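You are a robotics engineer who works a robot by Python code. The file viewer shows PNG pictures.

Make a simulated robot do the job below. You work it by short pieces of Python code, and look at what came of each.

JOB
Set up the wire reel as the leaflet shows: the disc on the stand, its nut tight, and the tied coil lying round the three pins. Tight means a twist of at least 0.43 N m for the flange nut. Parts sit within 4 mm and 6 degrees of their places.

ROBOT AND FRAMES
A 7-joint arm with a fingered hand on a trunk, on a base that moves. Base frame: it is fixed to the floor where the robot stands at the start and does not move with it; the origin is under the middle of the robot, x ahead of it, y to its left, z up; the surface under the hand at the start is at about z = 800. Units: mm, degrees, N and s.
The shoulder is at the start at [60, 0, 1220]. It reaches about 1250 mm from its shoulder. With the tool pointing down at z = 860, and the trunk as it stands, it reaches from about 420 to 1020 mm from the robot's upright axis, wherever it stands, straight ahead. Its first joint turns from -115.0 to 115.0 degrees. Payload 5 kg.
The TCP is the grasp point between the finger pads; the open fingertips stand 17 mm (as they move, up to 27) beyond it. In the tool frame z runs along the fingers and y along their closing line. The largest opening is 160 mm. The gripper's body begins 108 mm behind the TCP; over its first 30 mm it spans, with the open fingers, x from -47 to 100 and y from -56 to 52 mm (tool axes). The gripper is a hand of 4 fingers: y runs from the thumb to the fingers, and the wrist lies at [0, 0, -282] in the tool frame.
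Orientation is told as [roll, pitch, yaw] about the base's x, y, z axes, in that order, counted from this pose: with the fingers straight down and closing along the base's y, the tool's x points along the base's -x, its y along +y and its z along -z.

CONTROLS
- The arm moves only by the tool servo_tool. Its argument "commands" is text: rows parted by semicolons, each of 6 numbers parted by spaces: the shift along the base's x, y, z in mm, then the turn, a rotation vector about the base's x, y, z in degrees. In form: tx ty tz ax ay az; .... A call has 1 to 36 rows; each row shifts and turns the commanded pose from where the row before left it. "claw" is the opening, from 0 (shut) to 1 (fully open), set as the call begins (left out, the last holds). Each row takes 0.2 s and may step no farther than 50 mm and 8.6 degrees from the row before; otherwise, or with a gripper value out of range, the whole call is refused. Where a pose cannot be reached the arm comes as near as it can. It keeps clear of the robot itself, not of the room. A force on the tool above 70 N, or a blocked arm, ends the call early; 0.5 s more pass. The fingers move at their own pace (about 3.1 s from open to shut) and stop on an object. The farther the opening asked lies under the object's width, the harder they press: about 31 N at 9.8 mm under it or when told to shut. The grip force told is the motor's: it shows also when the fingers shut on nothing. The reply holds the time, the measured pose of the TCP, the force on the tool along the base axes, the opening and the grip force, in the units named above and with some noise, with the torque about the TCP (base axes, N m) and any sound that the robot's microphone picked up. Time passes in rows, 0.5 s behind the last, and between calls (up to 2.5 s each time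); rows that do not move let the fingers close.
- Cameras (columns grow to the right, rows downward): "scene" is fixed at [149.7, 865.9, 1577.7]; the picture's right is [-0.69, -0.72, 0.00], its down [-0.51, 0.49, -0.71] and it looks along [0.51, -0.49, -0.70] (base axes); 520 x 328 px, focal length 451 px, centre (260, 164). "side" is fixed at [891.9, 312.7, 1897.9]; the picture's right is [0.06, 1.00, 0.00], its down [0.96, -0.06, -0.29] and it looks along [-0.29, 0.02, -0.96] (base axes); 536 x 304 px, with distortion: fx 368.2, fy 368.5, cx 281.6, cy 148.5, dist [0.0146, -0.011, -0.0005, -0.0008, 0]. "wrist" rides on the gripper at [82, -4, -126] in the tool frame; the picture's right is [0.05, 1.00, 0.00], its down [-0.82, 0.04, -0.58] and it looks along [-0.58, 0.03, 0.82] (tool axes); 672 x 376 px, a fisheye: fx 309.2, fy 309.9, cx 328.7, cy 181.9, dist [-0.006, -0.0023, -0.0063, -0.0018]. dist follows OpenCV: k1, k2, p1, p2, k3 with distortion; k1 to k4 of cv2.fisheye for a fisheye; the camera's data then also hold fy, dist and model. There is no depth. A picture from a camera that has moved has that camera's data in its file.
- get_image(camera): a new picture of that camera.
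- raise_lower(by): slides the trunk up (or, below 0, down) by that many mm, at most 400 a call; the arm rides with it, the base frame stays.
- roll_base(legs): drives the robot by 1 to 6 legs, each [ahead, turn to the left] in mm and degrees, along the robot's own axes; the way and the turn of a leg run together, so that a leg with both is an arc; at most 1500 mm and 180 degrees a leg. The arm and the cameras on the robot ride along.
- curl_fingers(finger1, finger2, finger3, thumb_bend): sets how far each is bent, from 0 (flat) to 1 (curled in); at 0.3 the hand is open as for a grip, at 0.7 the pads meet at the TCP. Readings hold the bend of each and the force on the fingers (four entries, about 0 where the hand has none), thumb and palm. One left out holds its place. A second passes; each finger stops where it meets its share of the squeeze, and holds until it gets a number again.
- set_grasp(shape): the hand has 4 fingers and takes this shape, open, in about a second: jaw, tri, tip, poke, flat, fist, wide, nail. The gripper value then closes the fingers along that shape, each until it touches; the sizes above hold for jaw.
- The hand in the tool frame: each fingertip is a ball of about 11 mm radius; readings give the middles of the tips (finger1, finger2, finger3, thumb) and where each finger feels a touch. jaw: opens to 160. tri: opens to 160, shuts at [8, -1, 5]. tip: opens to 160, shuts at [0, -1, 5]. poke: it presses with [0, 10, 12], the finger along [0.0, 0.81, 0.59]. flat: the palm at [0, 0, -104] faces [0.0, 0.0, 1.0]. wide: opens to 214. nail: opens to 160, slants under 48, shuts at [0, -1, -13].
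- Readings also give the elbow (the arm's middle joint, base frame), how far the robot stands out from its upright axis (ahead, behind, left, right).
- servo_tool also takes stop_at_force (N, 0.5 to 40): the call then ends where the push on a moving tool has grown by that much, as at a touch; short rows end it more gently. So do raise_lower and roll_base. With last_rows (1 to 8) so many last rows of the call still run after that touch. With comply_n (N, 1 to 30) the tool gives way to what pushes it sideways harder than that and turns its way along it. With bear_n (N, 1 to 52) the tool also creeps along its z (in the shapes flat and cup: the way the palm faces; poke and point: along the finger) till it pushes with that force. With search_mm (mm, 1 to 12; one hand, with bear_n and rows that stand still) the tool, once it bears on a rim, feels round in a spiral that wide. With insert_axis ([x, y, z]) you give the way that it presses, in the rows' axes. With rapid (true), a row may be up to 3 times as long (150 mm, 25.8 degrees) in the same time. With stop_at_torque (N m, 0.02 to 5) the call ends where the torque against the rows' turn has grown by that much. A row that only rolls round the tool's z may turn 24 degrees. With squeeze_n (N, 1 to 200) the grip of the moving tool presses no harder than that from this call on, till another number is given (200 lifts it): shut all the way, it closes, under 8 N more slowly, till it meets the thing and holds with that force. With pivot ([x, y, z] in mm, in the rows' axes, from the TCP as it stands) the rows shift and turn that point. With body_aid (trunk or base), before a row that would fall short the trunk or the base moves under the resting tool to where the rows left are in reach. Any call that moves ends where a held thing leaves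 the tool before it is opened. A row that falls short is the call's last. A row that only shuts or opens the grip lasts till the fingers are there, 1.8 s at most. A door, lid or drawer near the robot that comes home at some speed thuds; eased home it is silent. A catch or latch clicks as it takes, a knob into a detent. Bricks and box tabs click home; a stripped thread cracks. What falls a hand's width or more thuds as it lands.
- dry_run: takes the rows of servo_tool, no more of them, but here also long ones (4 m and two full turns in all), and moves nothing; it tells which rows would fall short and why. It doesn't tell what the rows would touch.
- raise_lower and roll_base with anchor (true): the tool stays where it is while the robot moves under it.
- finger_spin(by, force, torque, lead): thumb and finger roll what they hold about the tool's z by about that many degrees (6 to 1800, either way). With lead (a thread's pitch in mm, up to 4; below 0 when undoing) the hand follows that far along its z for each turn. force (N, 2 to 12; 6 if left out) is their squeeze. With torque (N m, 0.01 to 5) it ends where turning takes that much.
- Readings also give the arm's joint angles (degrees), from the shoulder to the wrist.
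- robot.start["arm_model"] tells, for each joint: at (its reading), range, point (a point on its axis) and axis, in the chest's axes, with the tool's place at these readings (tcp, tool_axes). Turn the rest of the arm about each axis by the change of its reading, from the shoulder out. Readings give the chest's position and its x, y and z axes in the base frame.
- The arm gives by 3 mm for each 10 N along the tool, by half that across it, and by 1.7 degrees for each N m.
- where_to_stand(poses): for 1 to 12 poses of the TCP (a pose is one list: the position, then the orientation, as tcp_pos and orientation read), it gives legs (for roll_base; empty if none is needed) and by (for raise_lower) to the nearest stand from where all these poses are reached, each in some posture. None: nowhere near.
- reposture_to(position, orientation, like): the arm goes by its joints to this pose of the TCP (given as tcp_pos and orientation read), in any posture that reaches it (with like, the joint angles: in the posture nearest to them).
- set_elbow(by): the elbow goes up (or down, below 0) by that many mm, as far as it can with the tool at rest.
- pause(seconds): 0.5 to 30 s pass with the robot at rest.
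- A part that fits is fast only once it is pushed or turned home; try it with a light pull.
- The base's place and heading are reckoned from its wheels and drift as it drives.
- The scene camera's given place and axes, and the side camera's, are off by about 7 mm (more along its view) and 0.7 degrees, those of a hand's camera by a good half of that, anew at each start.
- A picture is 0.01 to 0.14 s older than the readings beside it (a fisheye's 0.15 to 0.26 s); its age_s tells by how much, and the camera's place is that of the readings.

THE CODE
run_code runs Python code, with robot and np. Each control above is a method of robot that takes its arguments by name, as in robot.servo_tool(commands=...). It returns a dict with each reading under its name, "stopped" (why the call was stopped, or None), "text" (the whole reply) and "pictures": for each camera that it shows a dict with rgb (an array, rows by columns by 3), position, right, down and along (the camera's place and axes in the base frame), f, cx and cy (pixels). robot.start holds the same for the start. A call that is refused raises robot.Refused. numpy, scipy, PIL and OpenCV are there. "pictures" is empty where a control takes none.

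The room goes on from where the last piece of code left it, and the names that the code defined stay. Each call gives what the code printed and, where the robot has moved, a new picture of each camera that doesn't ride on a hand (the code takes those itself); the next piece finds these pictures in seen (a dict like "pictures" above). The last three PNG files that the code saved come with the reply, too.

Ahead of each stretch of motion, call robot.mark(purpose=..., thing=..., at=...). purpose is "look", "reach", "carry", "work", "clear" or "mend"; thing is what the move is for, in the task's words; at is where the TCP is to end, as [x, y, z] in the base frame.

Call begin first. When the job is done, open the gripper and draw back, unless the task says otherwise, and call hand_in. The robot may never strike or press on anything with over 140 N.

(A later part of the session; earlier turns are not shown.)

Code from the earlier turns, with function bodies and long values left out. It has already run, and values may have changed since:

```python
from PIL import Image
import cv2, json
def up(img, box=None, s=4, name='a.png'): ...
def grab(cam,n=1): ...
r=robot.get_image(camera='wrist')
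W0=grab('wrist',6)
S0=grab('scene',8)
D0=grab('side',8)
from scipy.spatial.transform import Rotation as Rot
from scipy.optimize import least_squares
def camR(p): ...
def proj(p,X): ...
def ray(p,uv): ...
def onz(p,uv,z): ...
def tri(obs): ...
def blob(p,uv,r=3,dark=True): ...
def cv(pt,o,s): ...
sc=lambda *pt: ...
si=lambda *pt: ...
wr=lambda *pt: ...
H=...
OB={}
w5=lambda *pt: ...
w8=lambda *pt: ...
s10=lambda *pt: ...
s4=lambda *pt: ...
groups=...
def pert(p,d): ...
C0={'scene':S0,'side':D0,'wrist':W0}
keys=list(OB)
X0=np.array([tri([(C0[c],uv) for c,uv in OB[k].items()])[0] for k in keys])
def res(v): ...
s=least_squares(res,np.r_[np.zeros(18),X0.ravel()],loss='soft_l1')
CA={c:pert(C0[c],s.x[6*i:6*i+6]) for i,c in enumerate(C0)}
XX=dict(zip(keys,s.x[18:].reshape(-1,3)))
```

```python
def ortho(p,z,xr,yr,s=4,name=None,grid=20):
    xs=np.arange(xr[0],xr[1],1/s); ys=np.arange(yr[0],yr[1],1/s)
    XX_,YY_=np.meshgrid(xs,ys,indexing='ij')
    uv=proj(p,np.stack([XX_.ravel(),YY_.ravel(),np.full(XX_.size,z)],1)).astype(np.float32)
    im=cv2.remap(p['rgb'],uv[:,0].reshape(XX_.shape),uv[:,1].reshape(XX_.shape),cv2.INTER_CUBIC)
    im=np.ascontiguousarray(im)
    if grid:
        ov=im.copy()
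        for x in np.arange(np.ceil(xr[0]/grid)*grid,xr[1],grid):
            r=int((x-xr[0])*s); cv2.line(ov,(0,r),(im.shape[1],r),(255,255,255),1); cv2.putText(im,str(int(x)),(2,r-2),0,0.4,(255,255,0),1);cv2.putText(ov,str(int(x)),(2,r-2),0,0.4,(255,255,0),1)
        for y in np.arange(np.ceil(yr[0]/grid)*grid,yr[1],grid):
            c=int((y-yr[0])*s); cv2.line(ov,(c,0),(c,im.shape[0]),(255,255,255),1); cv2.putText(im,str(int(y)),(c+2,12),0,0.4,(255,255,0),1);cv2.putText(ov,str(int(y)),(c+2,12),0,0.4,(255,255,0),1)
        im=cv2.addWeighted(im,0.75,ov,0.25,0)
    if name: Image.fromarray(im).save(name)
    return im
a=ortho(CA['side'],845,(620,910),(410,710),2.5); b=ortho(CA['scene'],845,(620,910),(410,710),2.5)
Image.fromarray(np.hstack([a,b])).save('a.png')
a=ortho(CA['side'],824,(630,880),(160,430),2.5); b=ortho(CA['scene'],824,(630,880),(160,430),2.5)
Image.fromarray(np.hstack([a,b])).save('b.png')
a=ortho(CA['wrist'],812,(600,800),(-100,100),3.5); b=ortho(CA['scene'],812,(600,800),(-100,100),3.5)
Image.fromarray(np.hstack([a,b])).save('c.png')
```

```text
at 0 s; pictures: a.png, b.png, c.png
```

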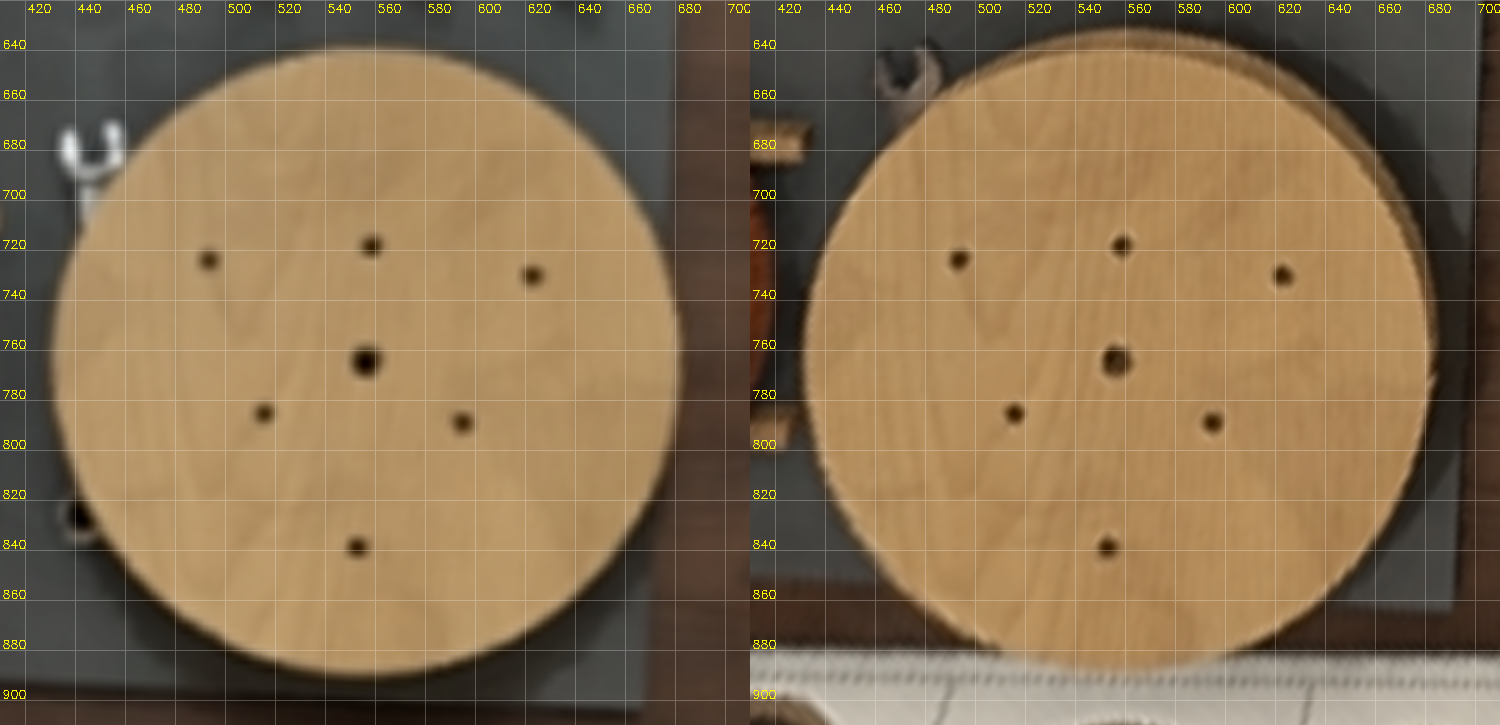

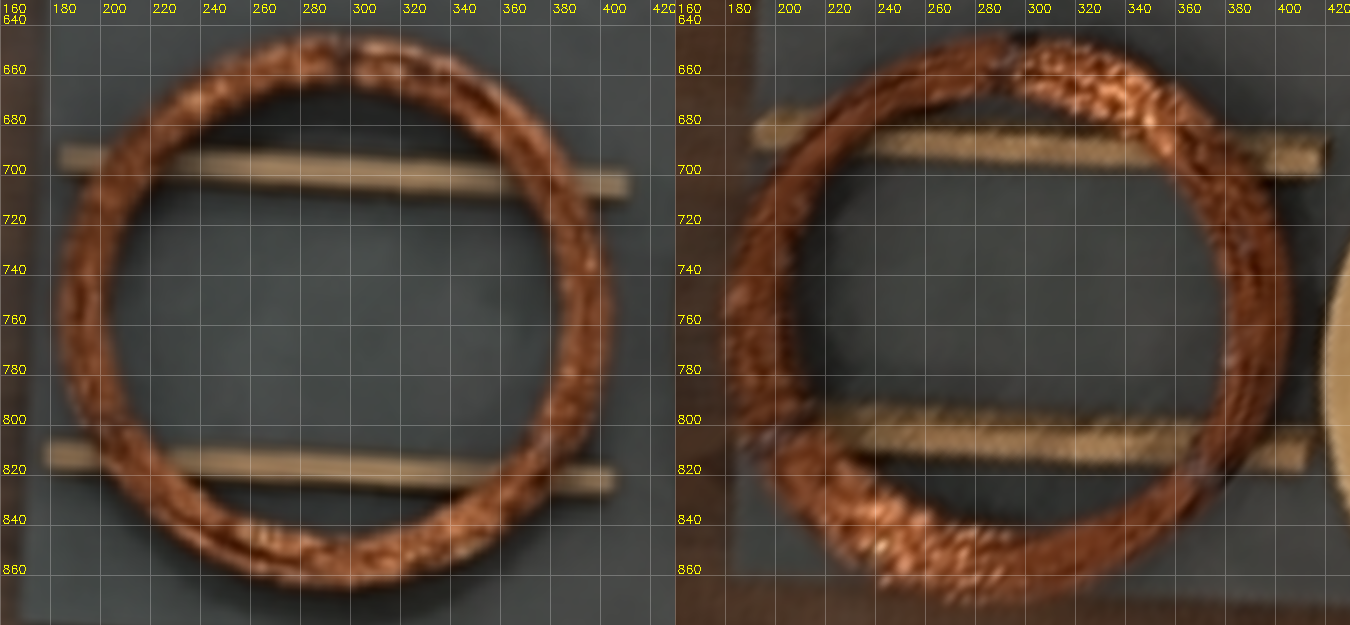

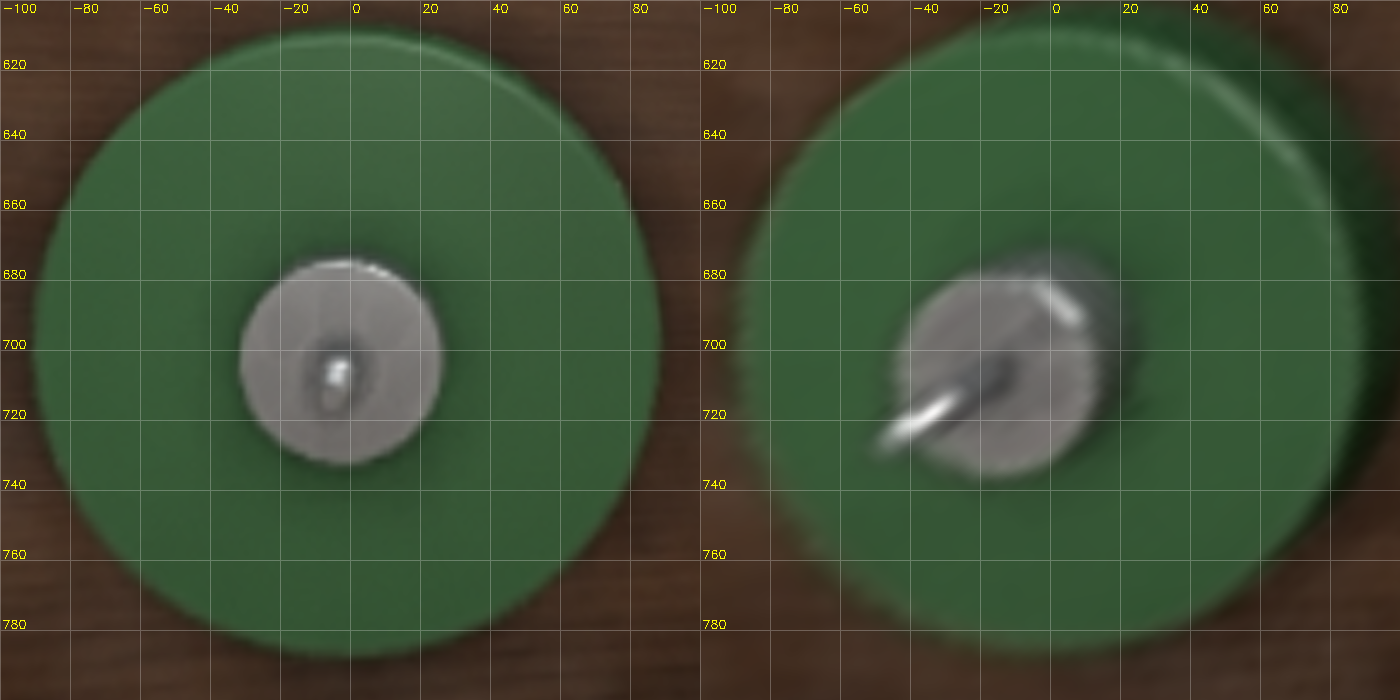

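```python
R0=np.diag([-1.,1,-1])
def RO(o): return Rot.from_euler('xyz',o,degrees=True).as_matrix()@R0
def OR(R): return Rot.from_matrix(R@R0.T).as_euler('xyz',degrees=True)
st=robot.start
Rt=RO(st['orientation']); pt=np.array(st['tcp_pos'])
print('cam in tool', Rt.T@(W0['position']-pt), camR(W0)@Rt)
WT=dict(W0); WT['position']=np.array([82.,-4,-126]); WT['right'],WT['down'],WT['along']=camR(W0)@Rt
def handview(img,x0,name=None,s=4,yr=(-130,130),zr=(-130,40)):
    ys=np.arange(yr[0],yr[1],1/s); zs=np.arange(zr[0],zr[1],1/s)
    Z,Y=np.meshgrid(zs,ys,indexing='ij')
    uv=proj(WT,np.stack([np.full(Z.size,x0),Y.ravel(),Z.ravel()],1)).astype(np.float32)
    img=(255*(img/255.)**0.6).astype(np.uint8)
    im=np.ascontiguousarray(cv2.remap(img,uv[:,0].reshape(Z.shape),uv[:,1].reshape(Z.shape),cv2.INTER_CUBIC)); ov=im.copy()
    for z in range(int(np.ceil(zr[0]/20)*20),zr[1],20):
        r=int((z-zr[0])*s); cv2.line(ov,(0,r),(im.shape[1],r),(255,255,255),1)
        for q in (im,ov): cv2.putText(q,str(z),(2,r-2),0,0.4,(255,255,0),1)
    for y in range(int(np.ceil(yr[0]/20)*20),yr[1],20):
        c=int((y-yr[0])*s); cv2.line(ov,(c,0),(c,im.shape[0]),(255,255,255),1)
        for q in (im,ov): cv2.putText(q,str(y),(c+2,12),0,0.4,(255,255,0),1)
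    im=cv2.addWeighted(im,0.75,ov,0.25,0)
    if name: Image.fromarray(im).save(name)
    return im
Image.fromarray(np.vstack([handview(W0['rgb'],5),handview(W0['rgb'],35)])).save('a.png')
print('table edge',onz(CA['side'],[si(400,108),si(1437,55),[0,153.5]],800))
ortho(CA['side'],802,(450,1100),(-450,800),1.2,'b.png',50)
up((255*(S0['rgb']/255.)**0.6).astype(np.uint8),(95,170,260,250),8,'c.png')
```

```text
cam in tool [  82.6   -4.3 -125.2] [[ 0.05  1.   -0.  ]
 [-0.82  0.04 -0.58]
 [-0.58  0.03  0.82]]
table edge [[ 535.72  114.11  800.  ]
 [ 545.25  761.5   800.  ]
 [ 532.35 -525.33  800.  ]]
at 0 s; pictures: a.png, b.png, c.png
```

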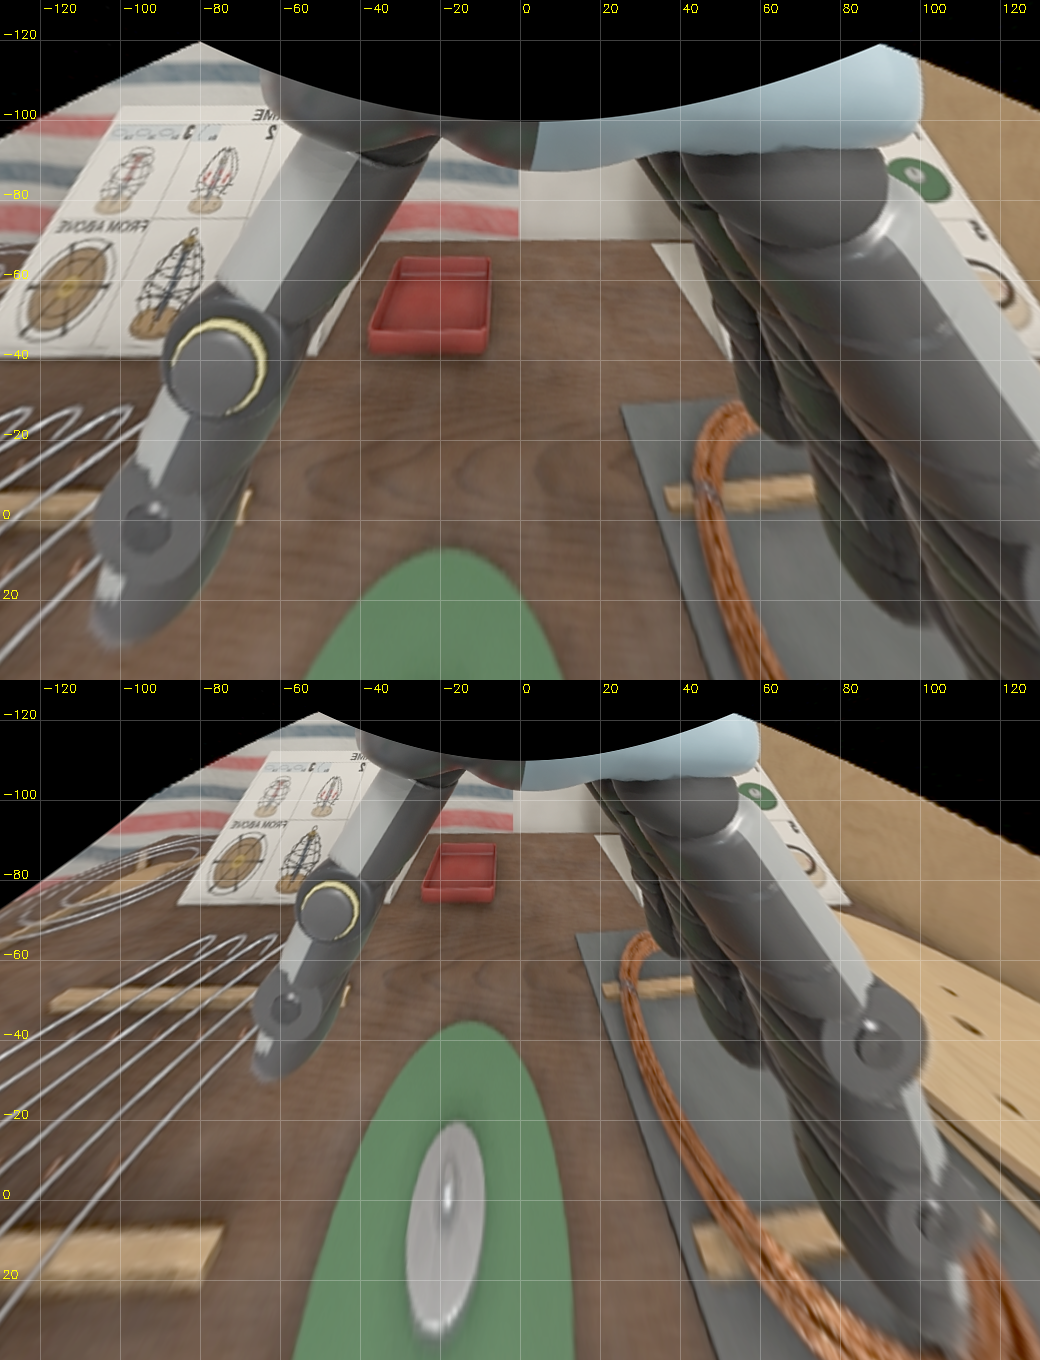

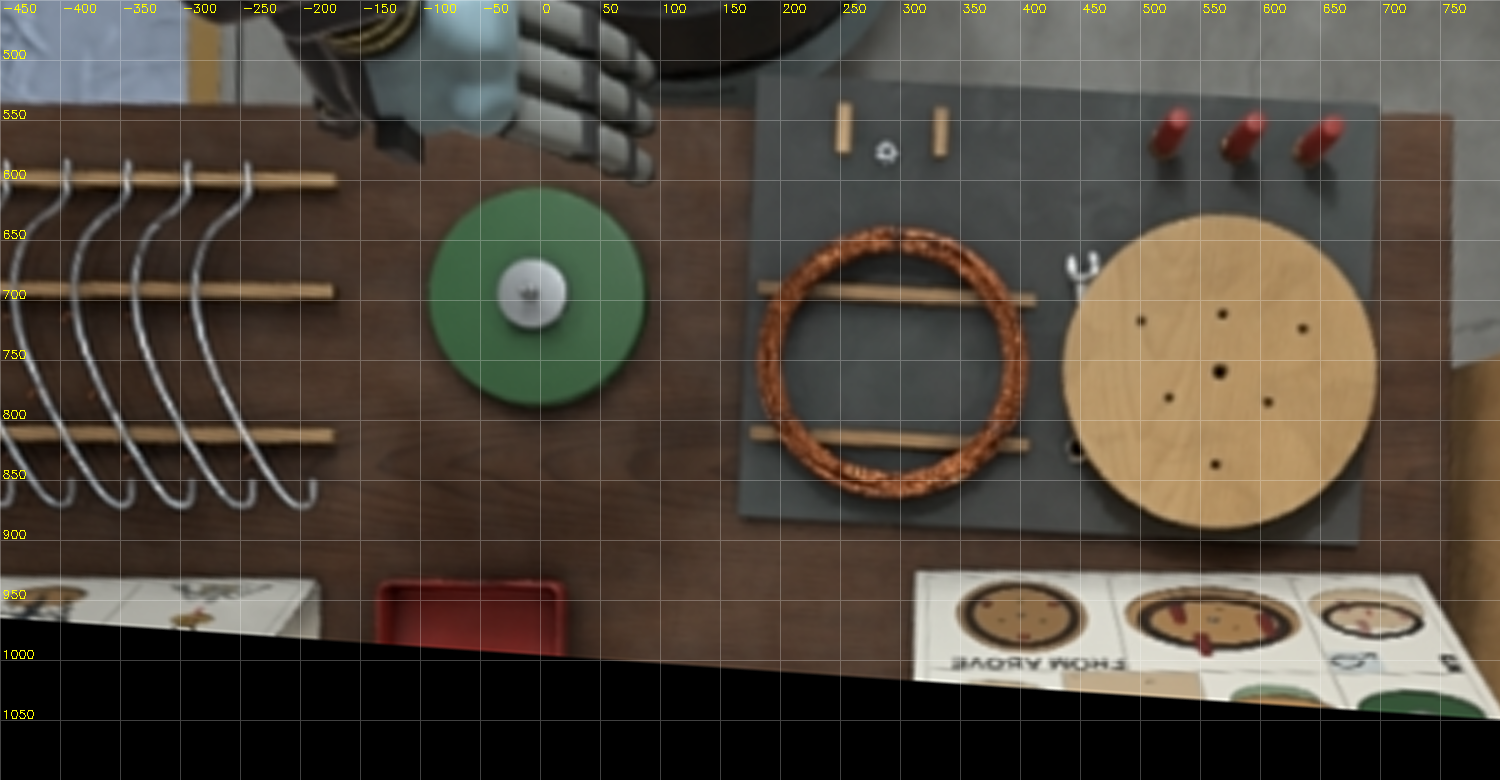

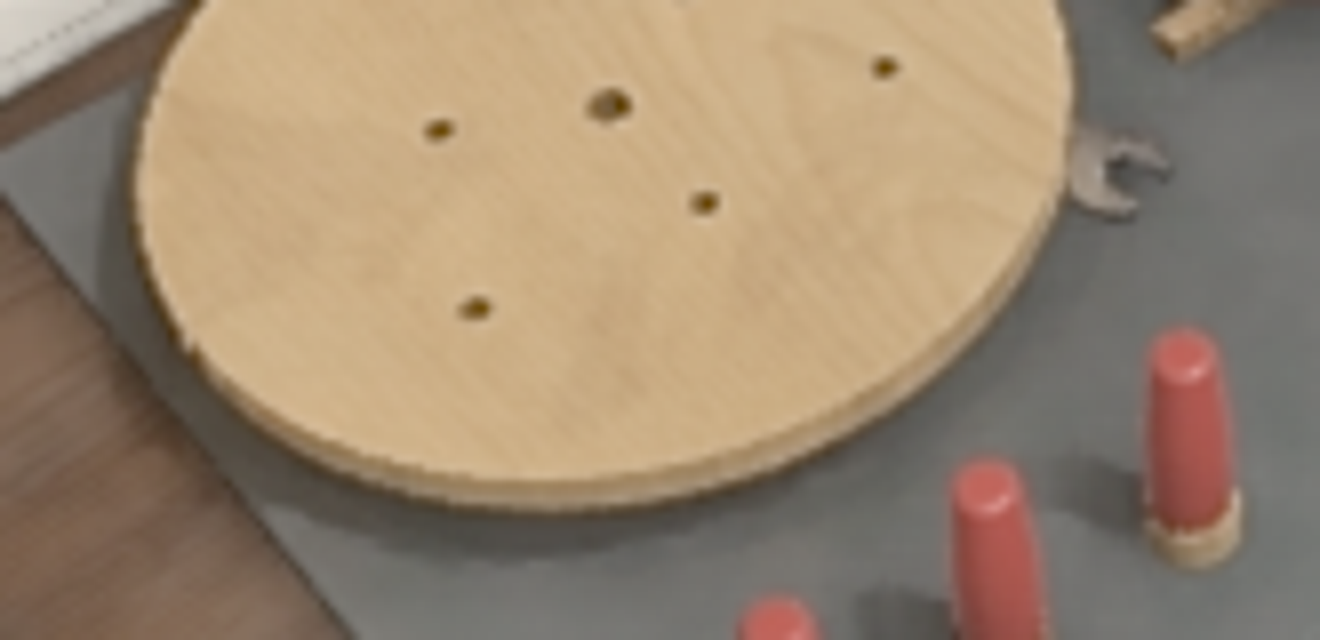

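```python
for i in range(3):
    p=robot.get_image(camera='wrist')['pictures']['wrist']; print(p['position'],p['along'])
def Rside(phi,al,thumb_below=True):
    f,a=np.radians([phi,al])
    z=np.array([np.cos(a)*np.cos(f),np.cos(a)*np.sin(f),-np.sin(a)]); u=np.array([np.sin(a)*np.cos(f),np.sin(a)*np.sin(f),np.cos(a)])
    y=u if thumb_below else -u
    return np.stack([np.cross(y,z),y,z],1)
cur={'p':np.array([636.7,49.0,1082.6]),'R':R0.copy()}
def rowstr(rows): return '; '.join(' '.join('%.3f'%v for v in r) for r in rows)
def legs(wps,p=None,R=None):
    p=cur['p'] if p is None else p; R=cur['R'] if R is None else R; out=[]
    for q,Q in wps:
        q=np.array(q,float); out.append(np.r_[q-p,np.degrees(Rot.from_matrix(Q@R.T).as_rotvec())]); p,R=q,Q
    return out
def dry(wps):
    r=robot.dry_run(commands=rowstr(legs(wps))); print(r['text']); return r
DC=np.array([764.2,556.3]); SC=np.array([698.1,-1.0])
def rim(c,phi,r,z): return np.array([c[0]-r*np.cos(np.radians(phi)),c[1]-r*np.sin(np.radians(phi)),z])
for tb in (True,False):
    print('thumb below',tb)
    r=dry([(rim(DC,45,170,900),Rside(45,35,tb)),(rim(DC,45,110,840),Rside(45,35,tb)),(rim(DC,45,110,920),Rside(45,-10,tb)),(rim(SC,10,110,920),Rside(10,-10,tb)),(rim(SC,10,110,860),Rside(10,5,tb)),(rim(SC,10,110,835),Rside(10,35,tb))])
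print(r.keys())
```

```text
[ 554.7   44.7 1207.8] [ 0.58  0.03 -0.82]
[ 554.7   44.7 1207.8] [ 0.58  0.03 -0.82]
[ 554.7   44.7 1207.8] [ 0.58  0.03 -0.82]
thumb below True
every row is in reach
fingertips at the last pose, as now bent (base frame): [[641.0, 19.0, 905.0], [646.0, -10.0, 905.0], [651.0, -40.0, 905.0], [541.0, -29.0, 758.0]]
thumb below False
would fall short: row 4 (row 4: the arm would meet the robot's body; short by 35.0 mm and 2.0 degrees; another posture of the arm reaches the last pose; with body_aid the robot looks for a place from which the rows are in reach)
fingertips at the last pose, as now bent (base frame): [[549.0, -58.0, 758.0], [544.0, -28.0, 758.0], [539.0, 1.0, 758.0], [645.0, -10.0, 909.0]]
dict_keys(['stopped', 'text', 'would fall short', 'fingertips at the last pose, as now bent (base frame)', 'pictures'])
at 0 s; pictures: scene, side
```

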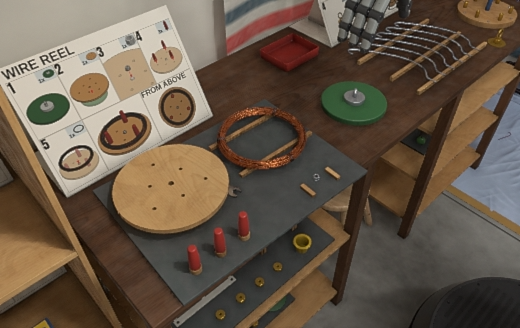

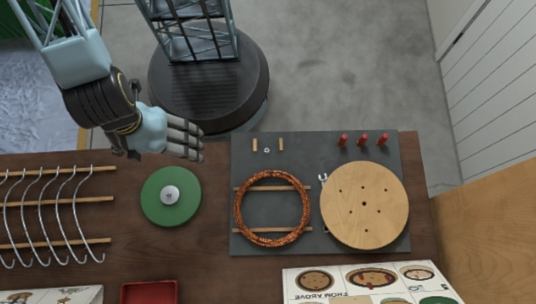

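```python
from scipy.spatial.transform import Slerp
from scipy.interpolate import PchipInterpolator
LOG=[]
def show(r,extra=()):
    ks=['stopped','time_s','tcp_pos','orientation','ft_force','ft_torque','finger_gap','grasp_force']+list(extra)
    print({k:r.get(k) for k in ks})
    known={'stopped','text','time_s','tcp_pos','orientation','ft_force','ft_torque','finger_gap','grasp_force','shape','bend','finger forces','fingertips','joint angles','elbow','trunk travel left (down, up)','robot x, y, heading','stands out','chest position','chest axes','pictures'}
    for k in r:
        if k not in known and k not in extra: print('  ',k,':',r[k])
def path(wps,v=35,w=7,nmin=1,ease=True):
    P=[cur['p']]+[np.array(q,float) for q,_ in wps]; Rs=[cur['R']]+[Q for _,Q in wps]
    d=[max(np.linalg.norm(P[i+1]-P[i])/v,np.degrees(Rot.from_matrix(Rs[i+1]@Rs[i].T).magnitude())/w,1e-3) for i in range(len(wps))]
    t=np.r_[0,np.cumsum(d)]; T=t[-1]
    f=PchipInterpolator(t,np.array(P)) if len(P)>2 else (lambda s: P[0]+np.outer(s/T,P[1]-P[0]))
    sl=Slerp(t,Rot.from_matrix(np.array(Rs)))
    n=max(nmin,int(np.ceil(T))+(2 if ease and T>2 else 0))
    while True:
        u=np.ones(n)
        if ease and n>=5: u[0]=u[-1]=0.35; u[1]=u[-2]=0.75
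        s=np.clip(np.cumsum(u)/u.sum()*T,0,T)
        pts=list(zip(f(s),sl(s).as_matrix())); rows=legs(pts)
        if max(np.linalg.norm(r[:3]) for r in rows)<49 and max(np.linalg.norm(r[3:]) for r in rows)<8.5: break
        n+=1
    return rows,pts
def sync(r):
    cur['p']=np.array(r['tcp_pos'],float); cur['R']=RO(r['orientation'])
def go(wps,v=35,w=7,nmin=1,ease=True,hold=0,extra=(),**kw):
    global last
    rows,pts=path(wps,v,w,nmin,ease); rows=rows+[np.zeros(6)]*hold
    assert len(rows)<=36,len(rows)
    r=robot.servo_tool(commands=rowstr(rows),**kw); last=r; LOG.append({k:v for k,v in r.items() if k!='pictures'})
    if r['stopped'] or any(k in kw for k in ('bear_n','comply_n')): sync(r)
    else: cur['p'],cur['R']=pts[-1]
    show(r,extra); print('  cmd',cur['p'],OR(cur['R']))
    return r
tgt=rim(DC,50,185,895)
robot.mark(purpose='reach',thing='disc',at=[float(v) for v in rim(DC,50,105,855)])
r=go([(np.array([640,250,1010]),Slerp([0,1],Rot.from_matrix([R0,Rside(50,25)]))(0.55).as_matrix()),(tgt,Rside(50,25))],claw=0.375,extra=('fingertips','bend','joint angles','chest position'))
W1=grab('wrist',4); up(W1['rgb'],None,2,'w.png')
Image.fromarray(np.vstack([handview(W1['rgb'],13,s=5,yr=(-100,100),zr=(-120,30)),handview(W1['rgb'],42,s=5,yr=(-100,100),zr=(-120,30))])).save('a.png')
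```

```text
{'stopped': None, 'time_s': 3.3, 'tcp_pos': [645.4, 414.7, 894.0], 'orientation': [64.8, -0.1, -40.0], 'ft_force': [0.3, -0.4, -0.4], 'ft_torque': [-0.03, -0.01, 0.0], 'finger_gap': 60.6, 'grasp_force': 0.1, 'fingertips': [[29.8, 40.5, 5.9], [0.3, 40.6, 5.5], [-29.8, 41.4, 6.3], [-0.5, -43.1, 4.3]], 'bend': [0.55, 0.55, 0.55, 0.55], 'joint angles': [14.4, 71.1, 45.7, 125.4, -14.4, -50.0, -49.3], 'chest position': [0.1, -0.3, 1220.4]}
   joints allow a turn about the tool's z of : [110.0, -250.0]
  cmd [645.28 414.58 895.  ] [ 65.   0. -40.]
at 3 s; pictures: scene, side, w.png, a.png
```

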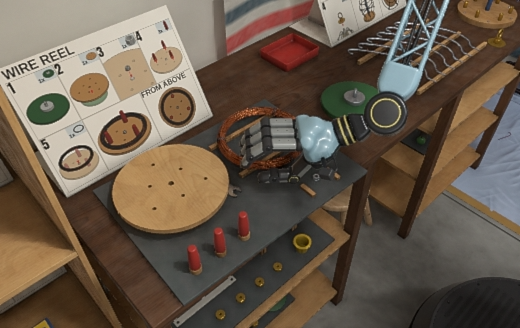

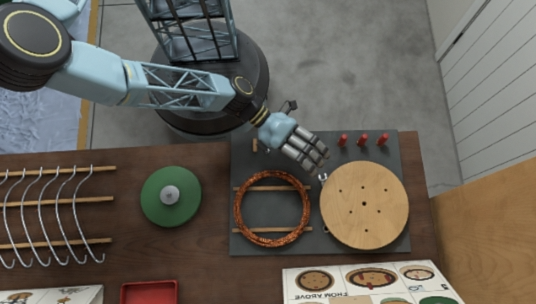

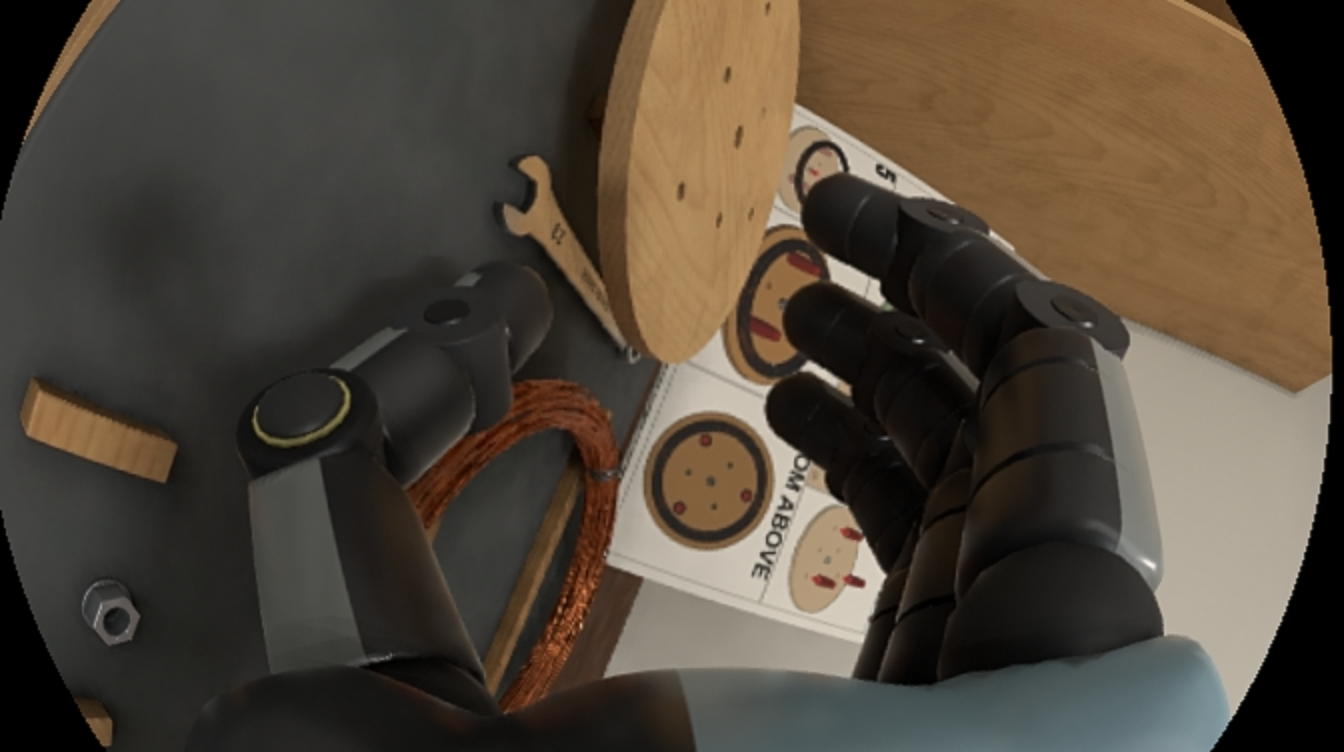

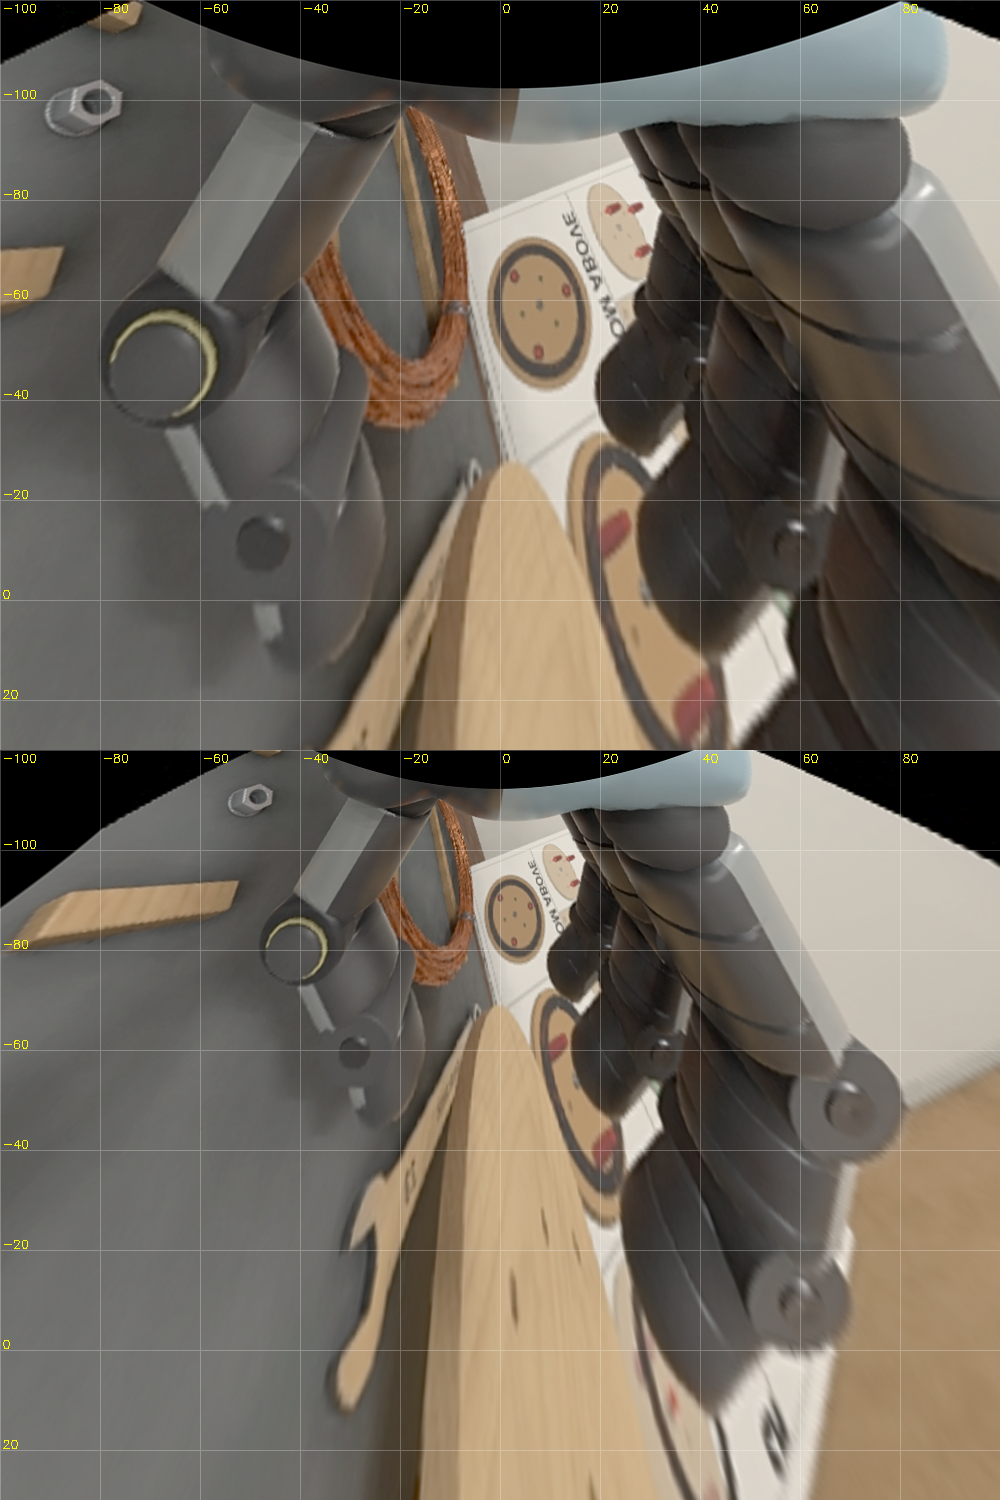

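```python
r=robot.curl_fingers(finger1=0.88,finger2=0.88,finger3=0.88); show(r,('fingertips','bend','finger forces'))
W2=grab('wrist',3); up(W2['rgb'],None,2,'w.png')
Image.fromarray(np.vstack([handview(W2['rgb'],13,s=5,yr=(-100,100),zr=(-120,30)),handview(W2['rgb'],42,s=5,yr=(-100,100),zr=(-120,30))])).save('a.png')
```

```text
{'stopped': None, 'time_s': 4.6, 'tcp_pos': [645.5, 414.7, 893.7], 'orientation': [64.8, -0.1, -40.0], 'ft_force': [0.4, -0.9, -0.4], 'ft_torque': [0.04, 0.02, 0.03], 'finger_gap': 34.2, 'grasp_force': 0.1, 'fingertips': [[30.3, -7.1, -12.8], [0.5, -6.5, -11.9], [-29.2, -7.1, -12.5], [-0.2, -42.5, 3.1]], 'bend': [0.8, 0.8, 0.8, 0.55], 'finger forces': [0.0, 0.1, 0.0, 0.1, 0.1, 0.0]}
   mean force : [-0.1, -0.16, -0.13]
at 5 s; pictures: scene, side, w.png, a.png
```

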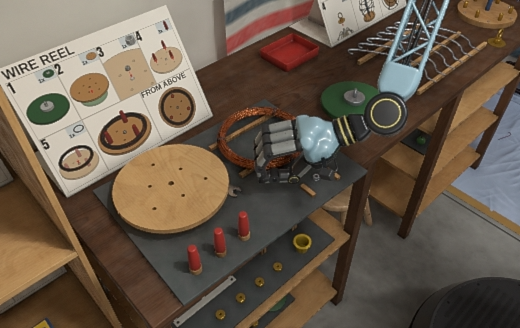

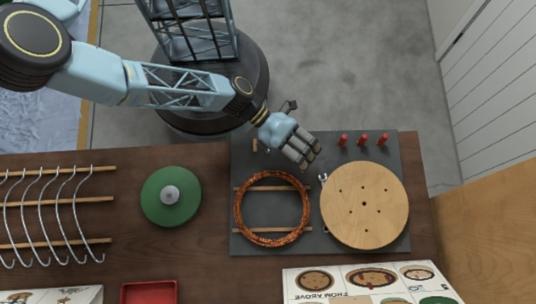

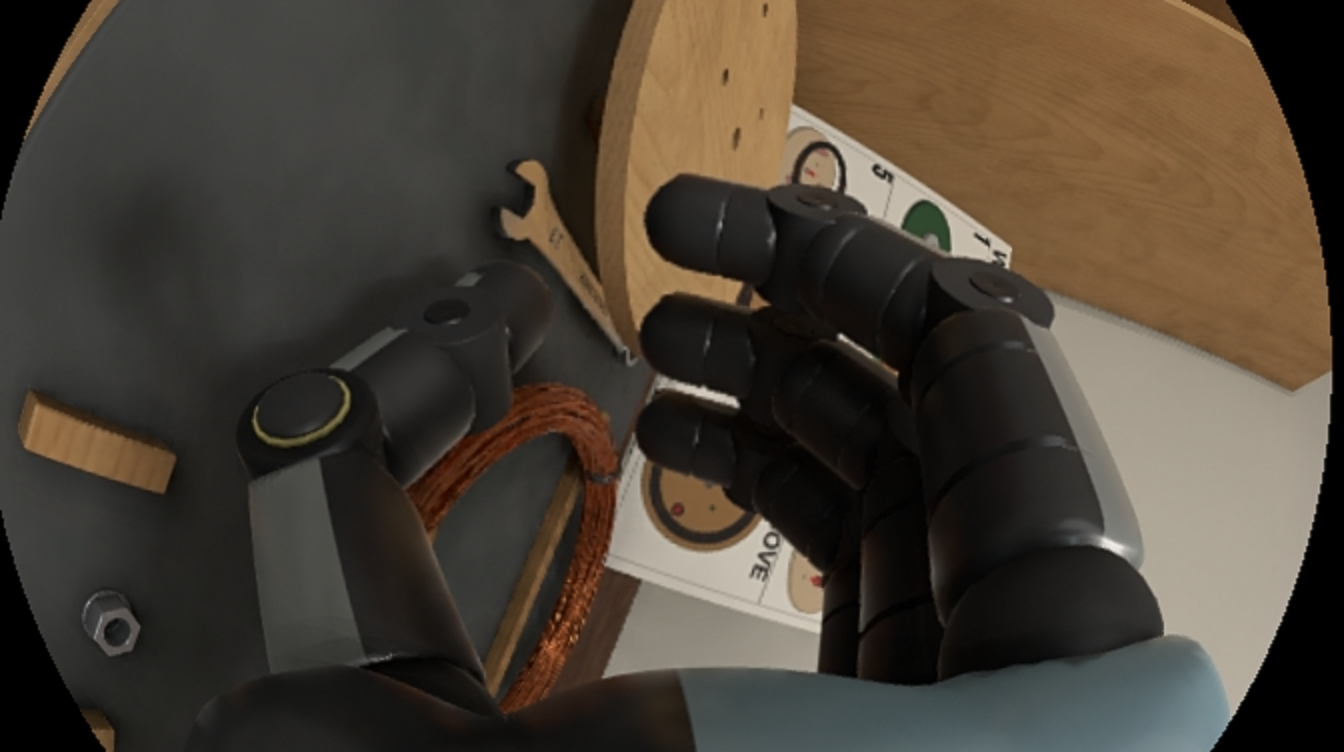

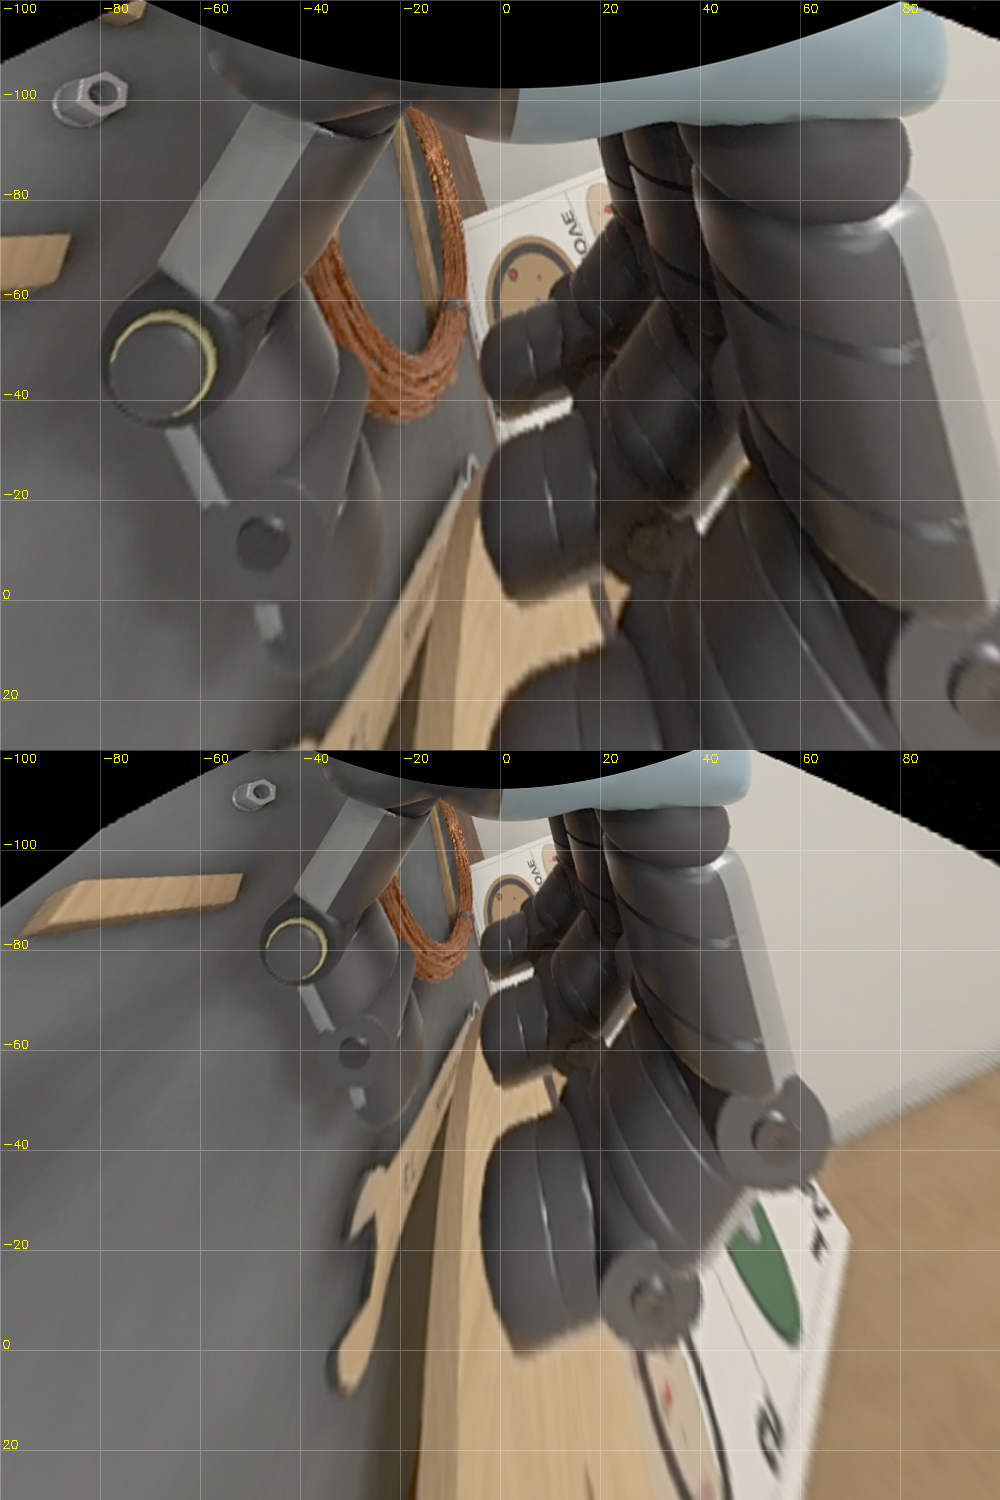

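```python
W2=grab('wrist',3); up(W2['rgb'],None,2,'w.png'); print(W2['position'],W2['age_s'],W1['position'])
r=robot.dry_run(commands='0 0 0 0 0 0'); T=np.array(r['fingertips at the last pose, as now bent (base frame)']); print((T-cur['p'])@cur['R'])
Image.fromarray(np.vstack([handview(W2['rgb'],13,s=5,yr=(-100,100),zr=(-120,30)),handview(W2['rgb'],42,s=5,yr=(-100,100),zr=(-120,30))])).save('a.png')
```

```text
[509.  378.6 942.8] 0.253 [508.9 378.6 943.2]
[[ 30.14  -6.95 -12.54]
 [  0.31  -6.85 -12.33]
 [-29.52  -6.76 -12.12]
 [  0.31 -41.29   3.73]]
at 5 s; pictures: scene, side, w.png, a.png
```

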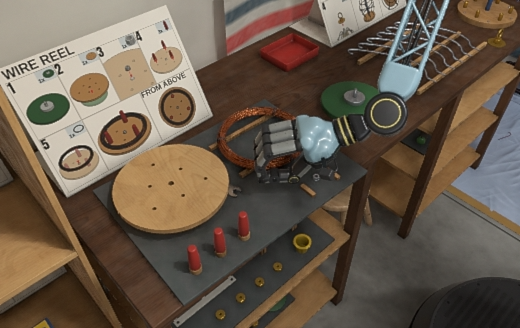

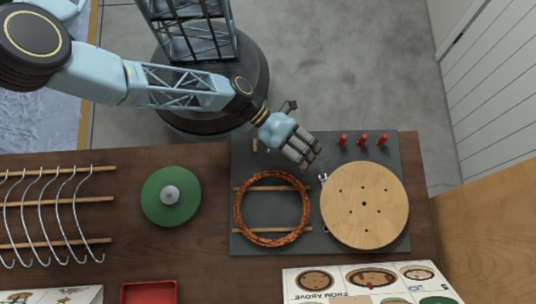

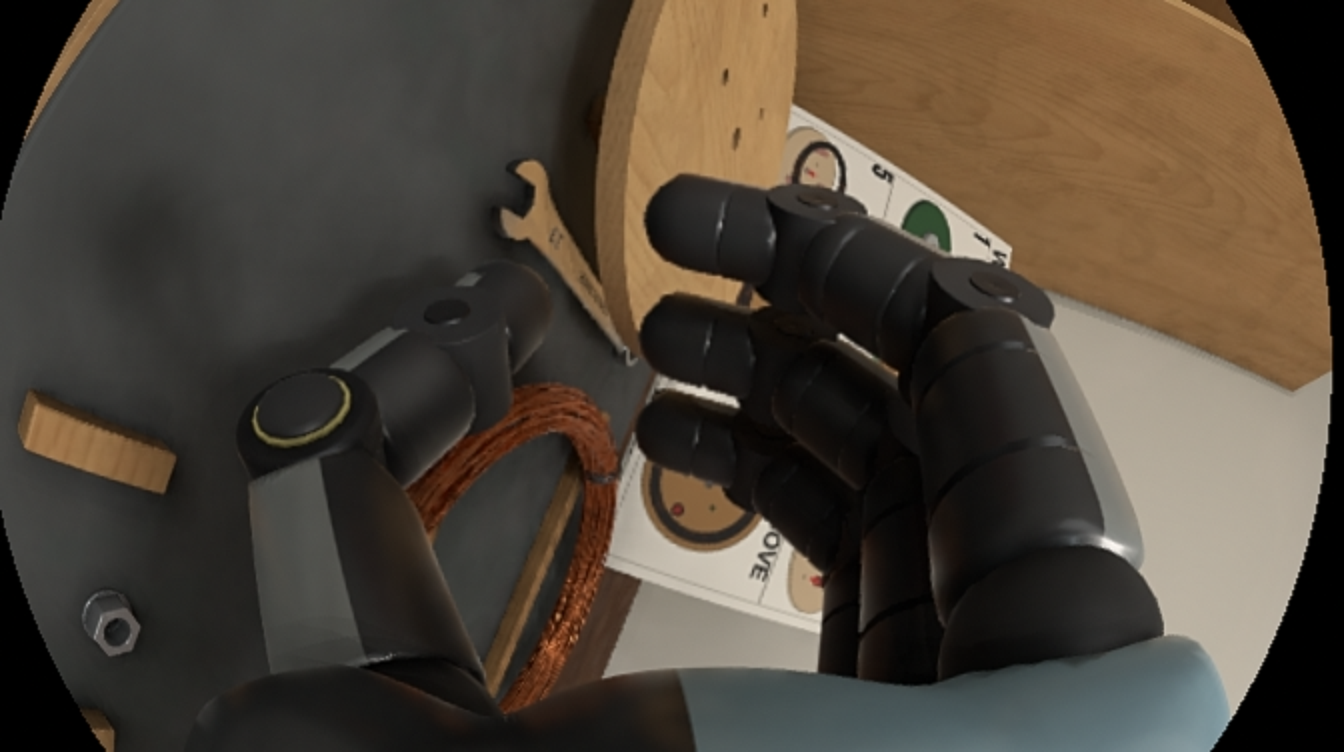

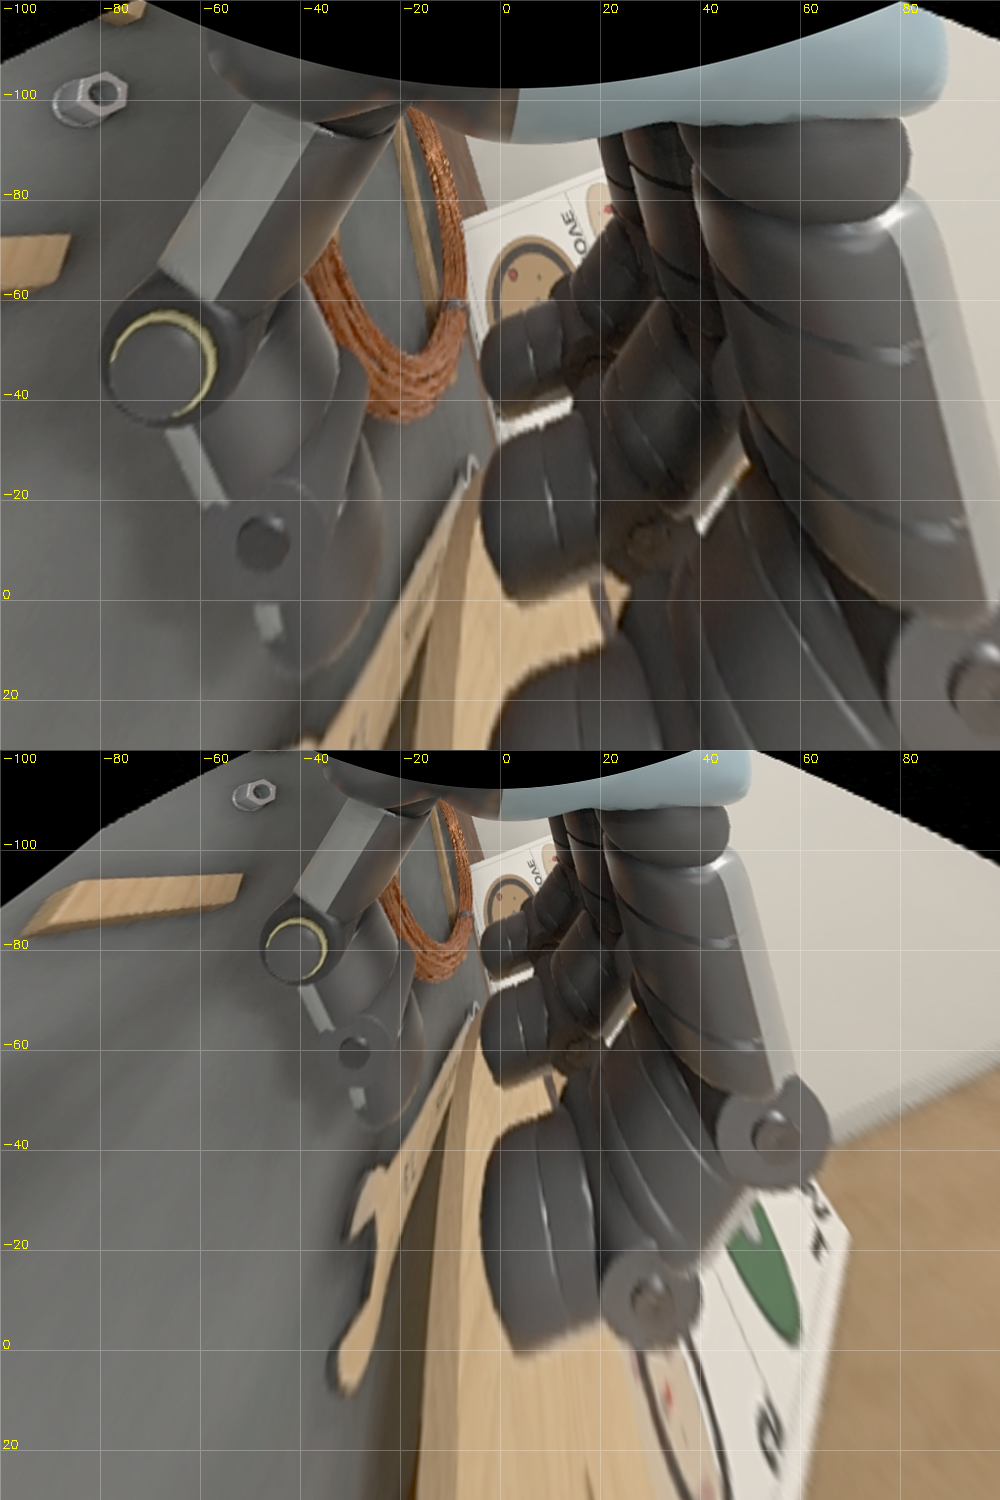

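```python
r=robot.pause(seconds=0.6); show(r,('fingertips','bend','finger forces'))
W2=grab('wrist',3); up(W2['rgb'],None,2,'w.png'); print(W2['position'],W2['age_s'])
Image.fromarray(np.vstack([handview(W2['rgb'],13,s=5,yr=(-100,100),zr=(-120,30)),handview(W2['rgb'],42,s=5,yr=(-100,100),zr=(-120,30))])).save('a.png')
```

```text
{'stopped': None, 'time_s': 5.2, 'tcp_pos': [645.5, 414.6, 893.7], 'orientation': [64.8, -0.1, -40.0], 'ft_force': [-0.9, 0.5, -0.6], 'ft_torque': [0.03, -0.01, 0.02], 'finger_gap': 33.0, 'grasp_force': 0.1, 'fingertips': [[29.7, -18.6, -25.3], [0.2, -19.7, -25.3], [-30.1, -19.4, -27.1], [-0.2, -42.5, 3.1]], 'bend': [0.88, 0.88, 0.88, 0.55], 'finger forces': [0.0, 0.0, 0.0, 0.1, 0.0, 0.0]}
   mean force : [0.39, 0.0, 0.3]
[509.  378.6 942.9] 0.251
at 5 s; pictures: scene, side, w.png, a.png
```

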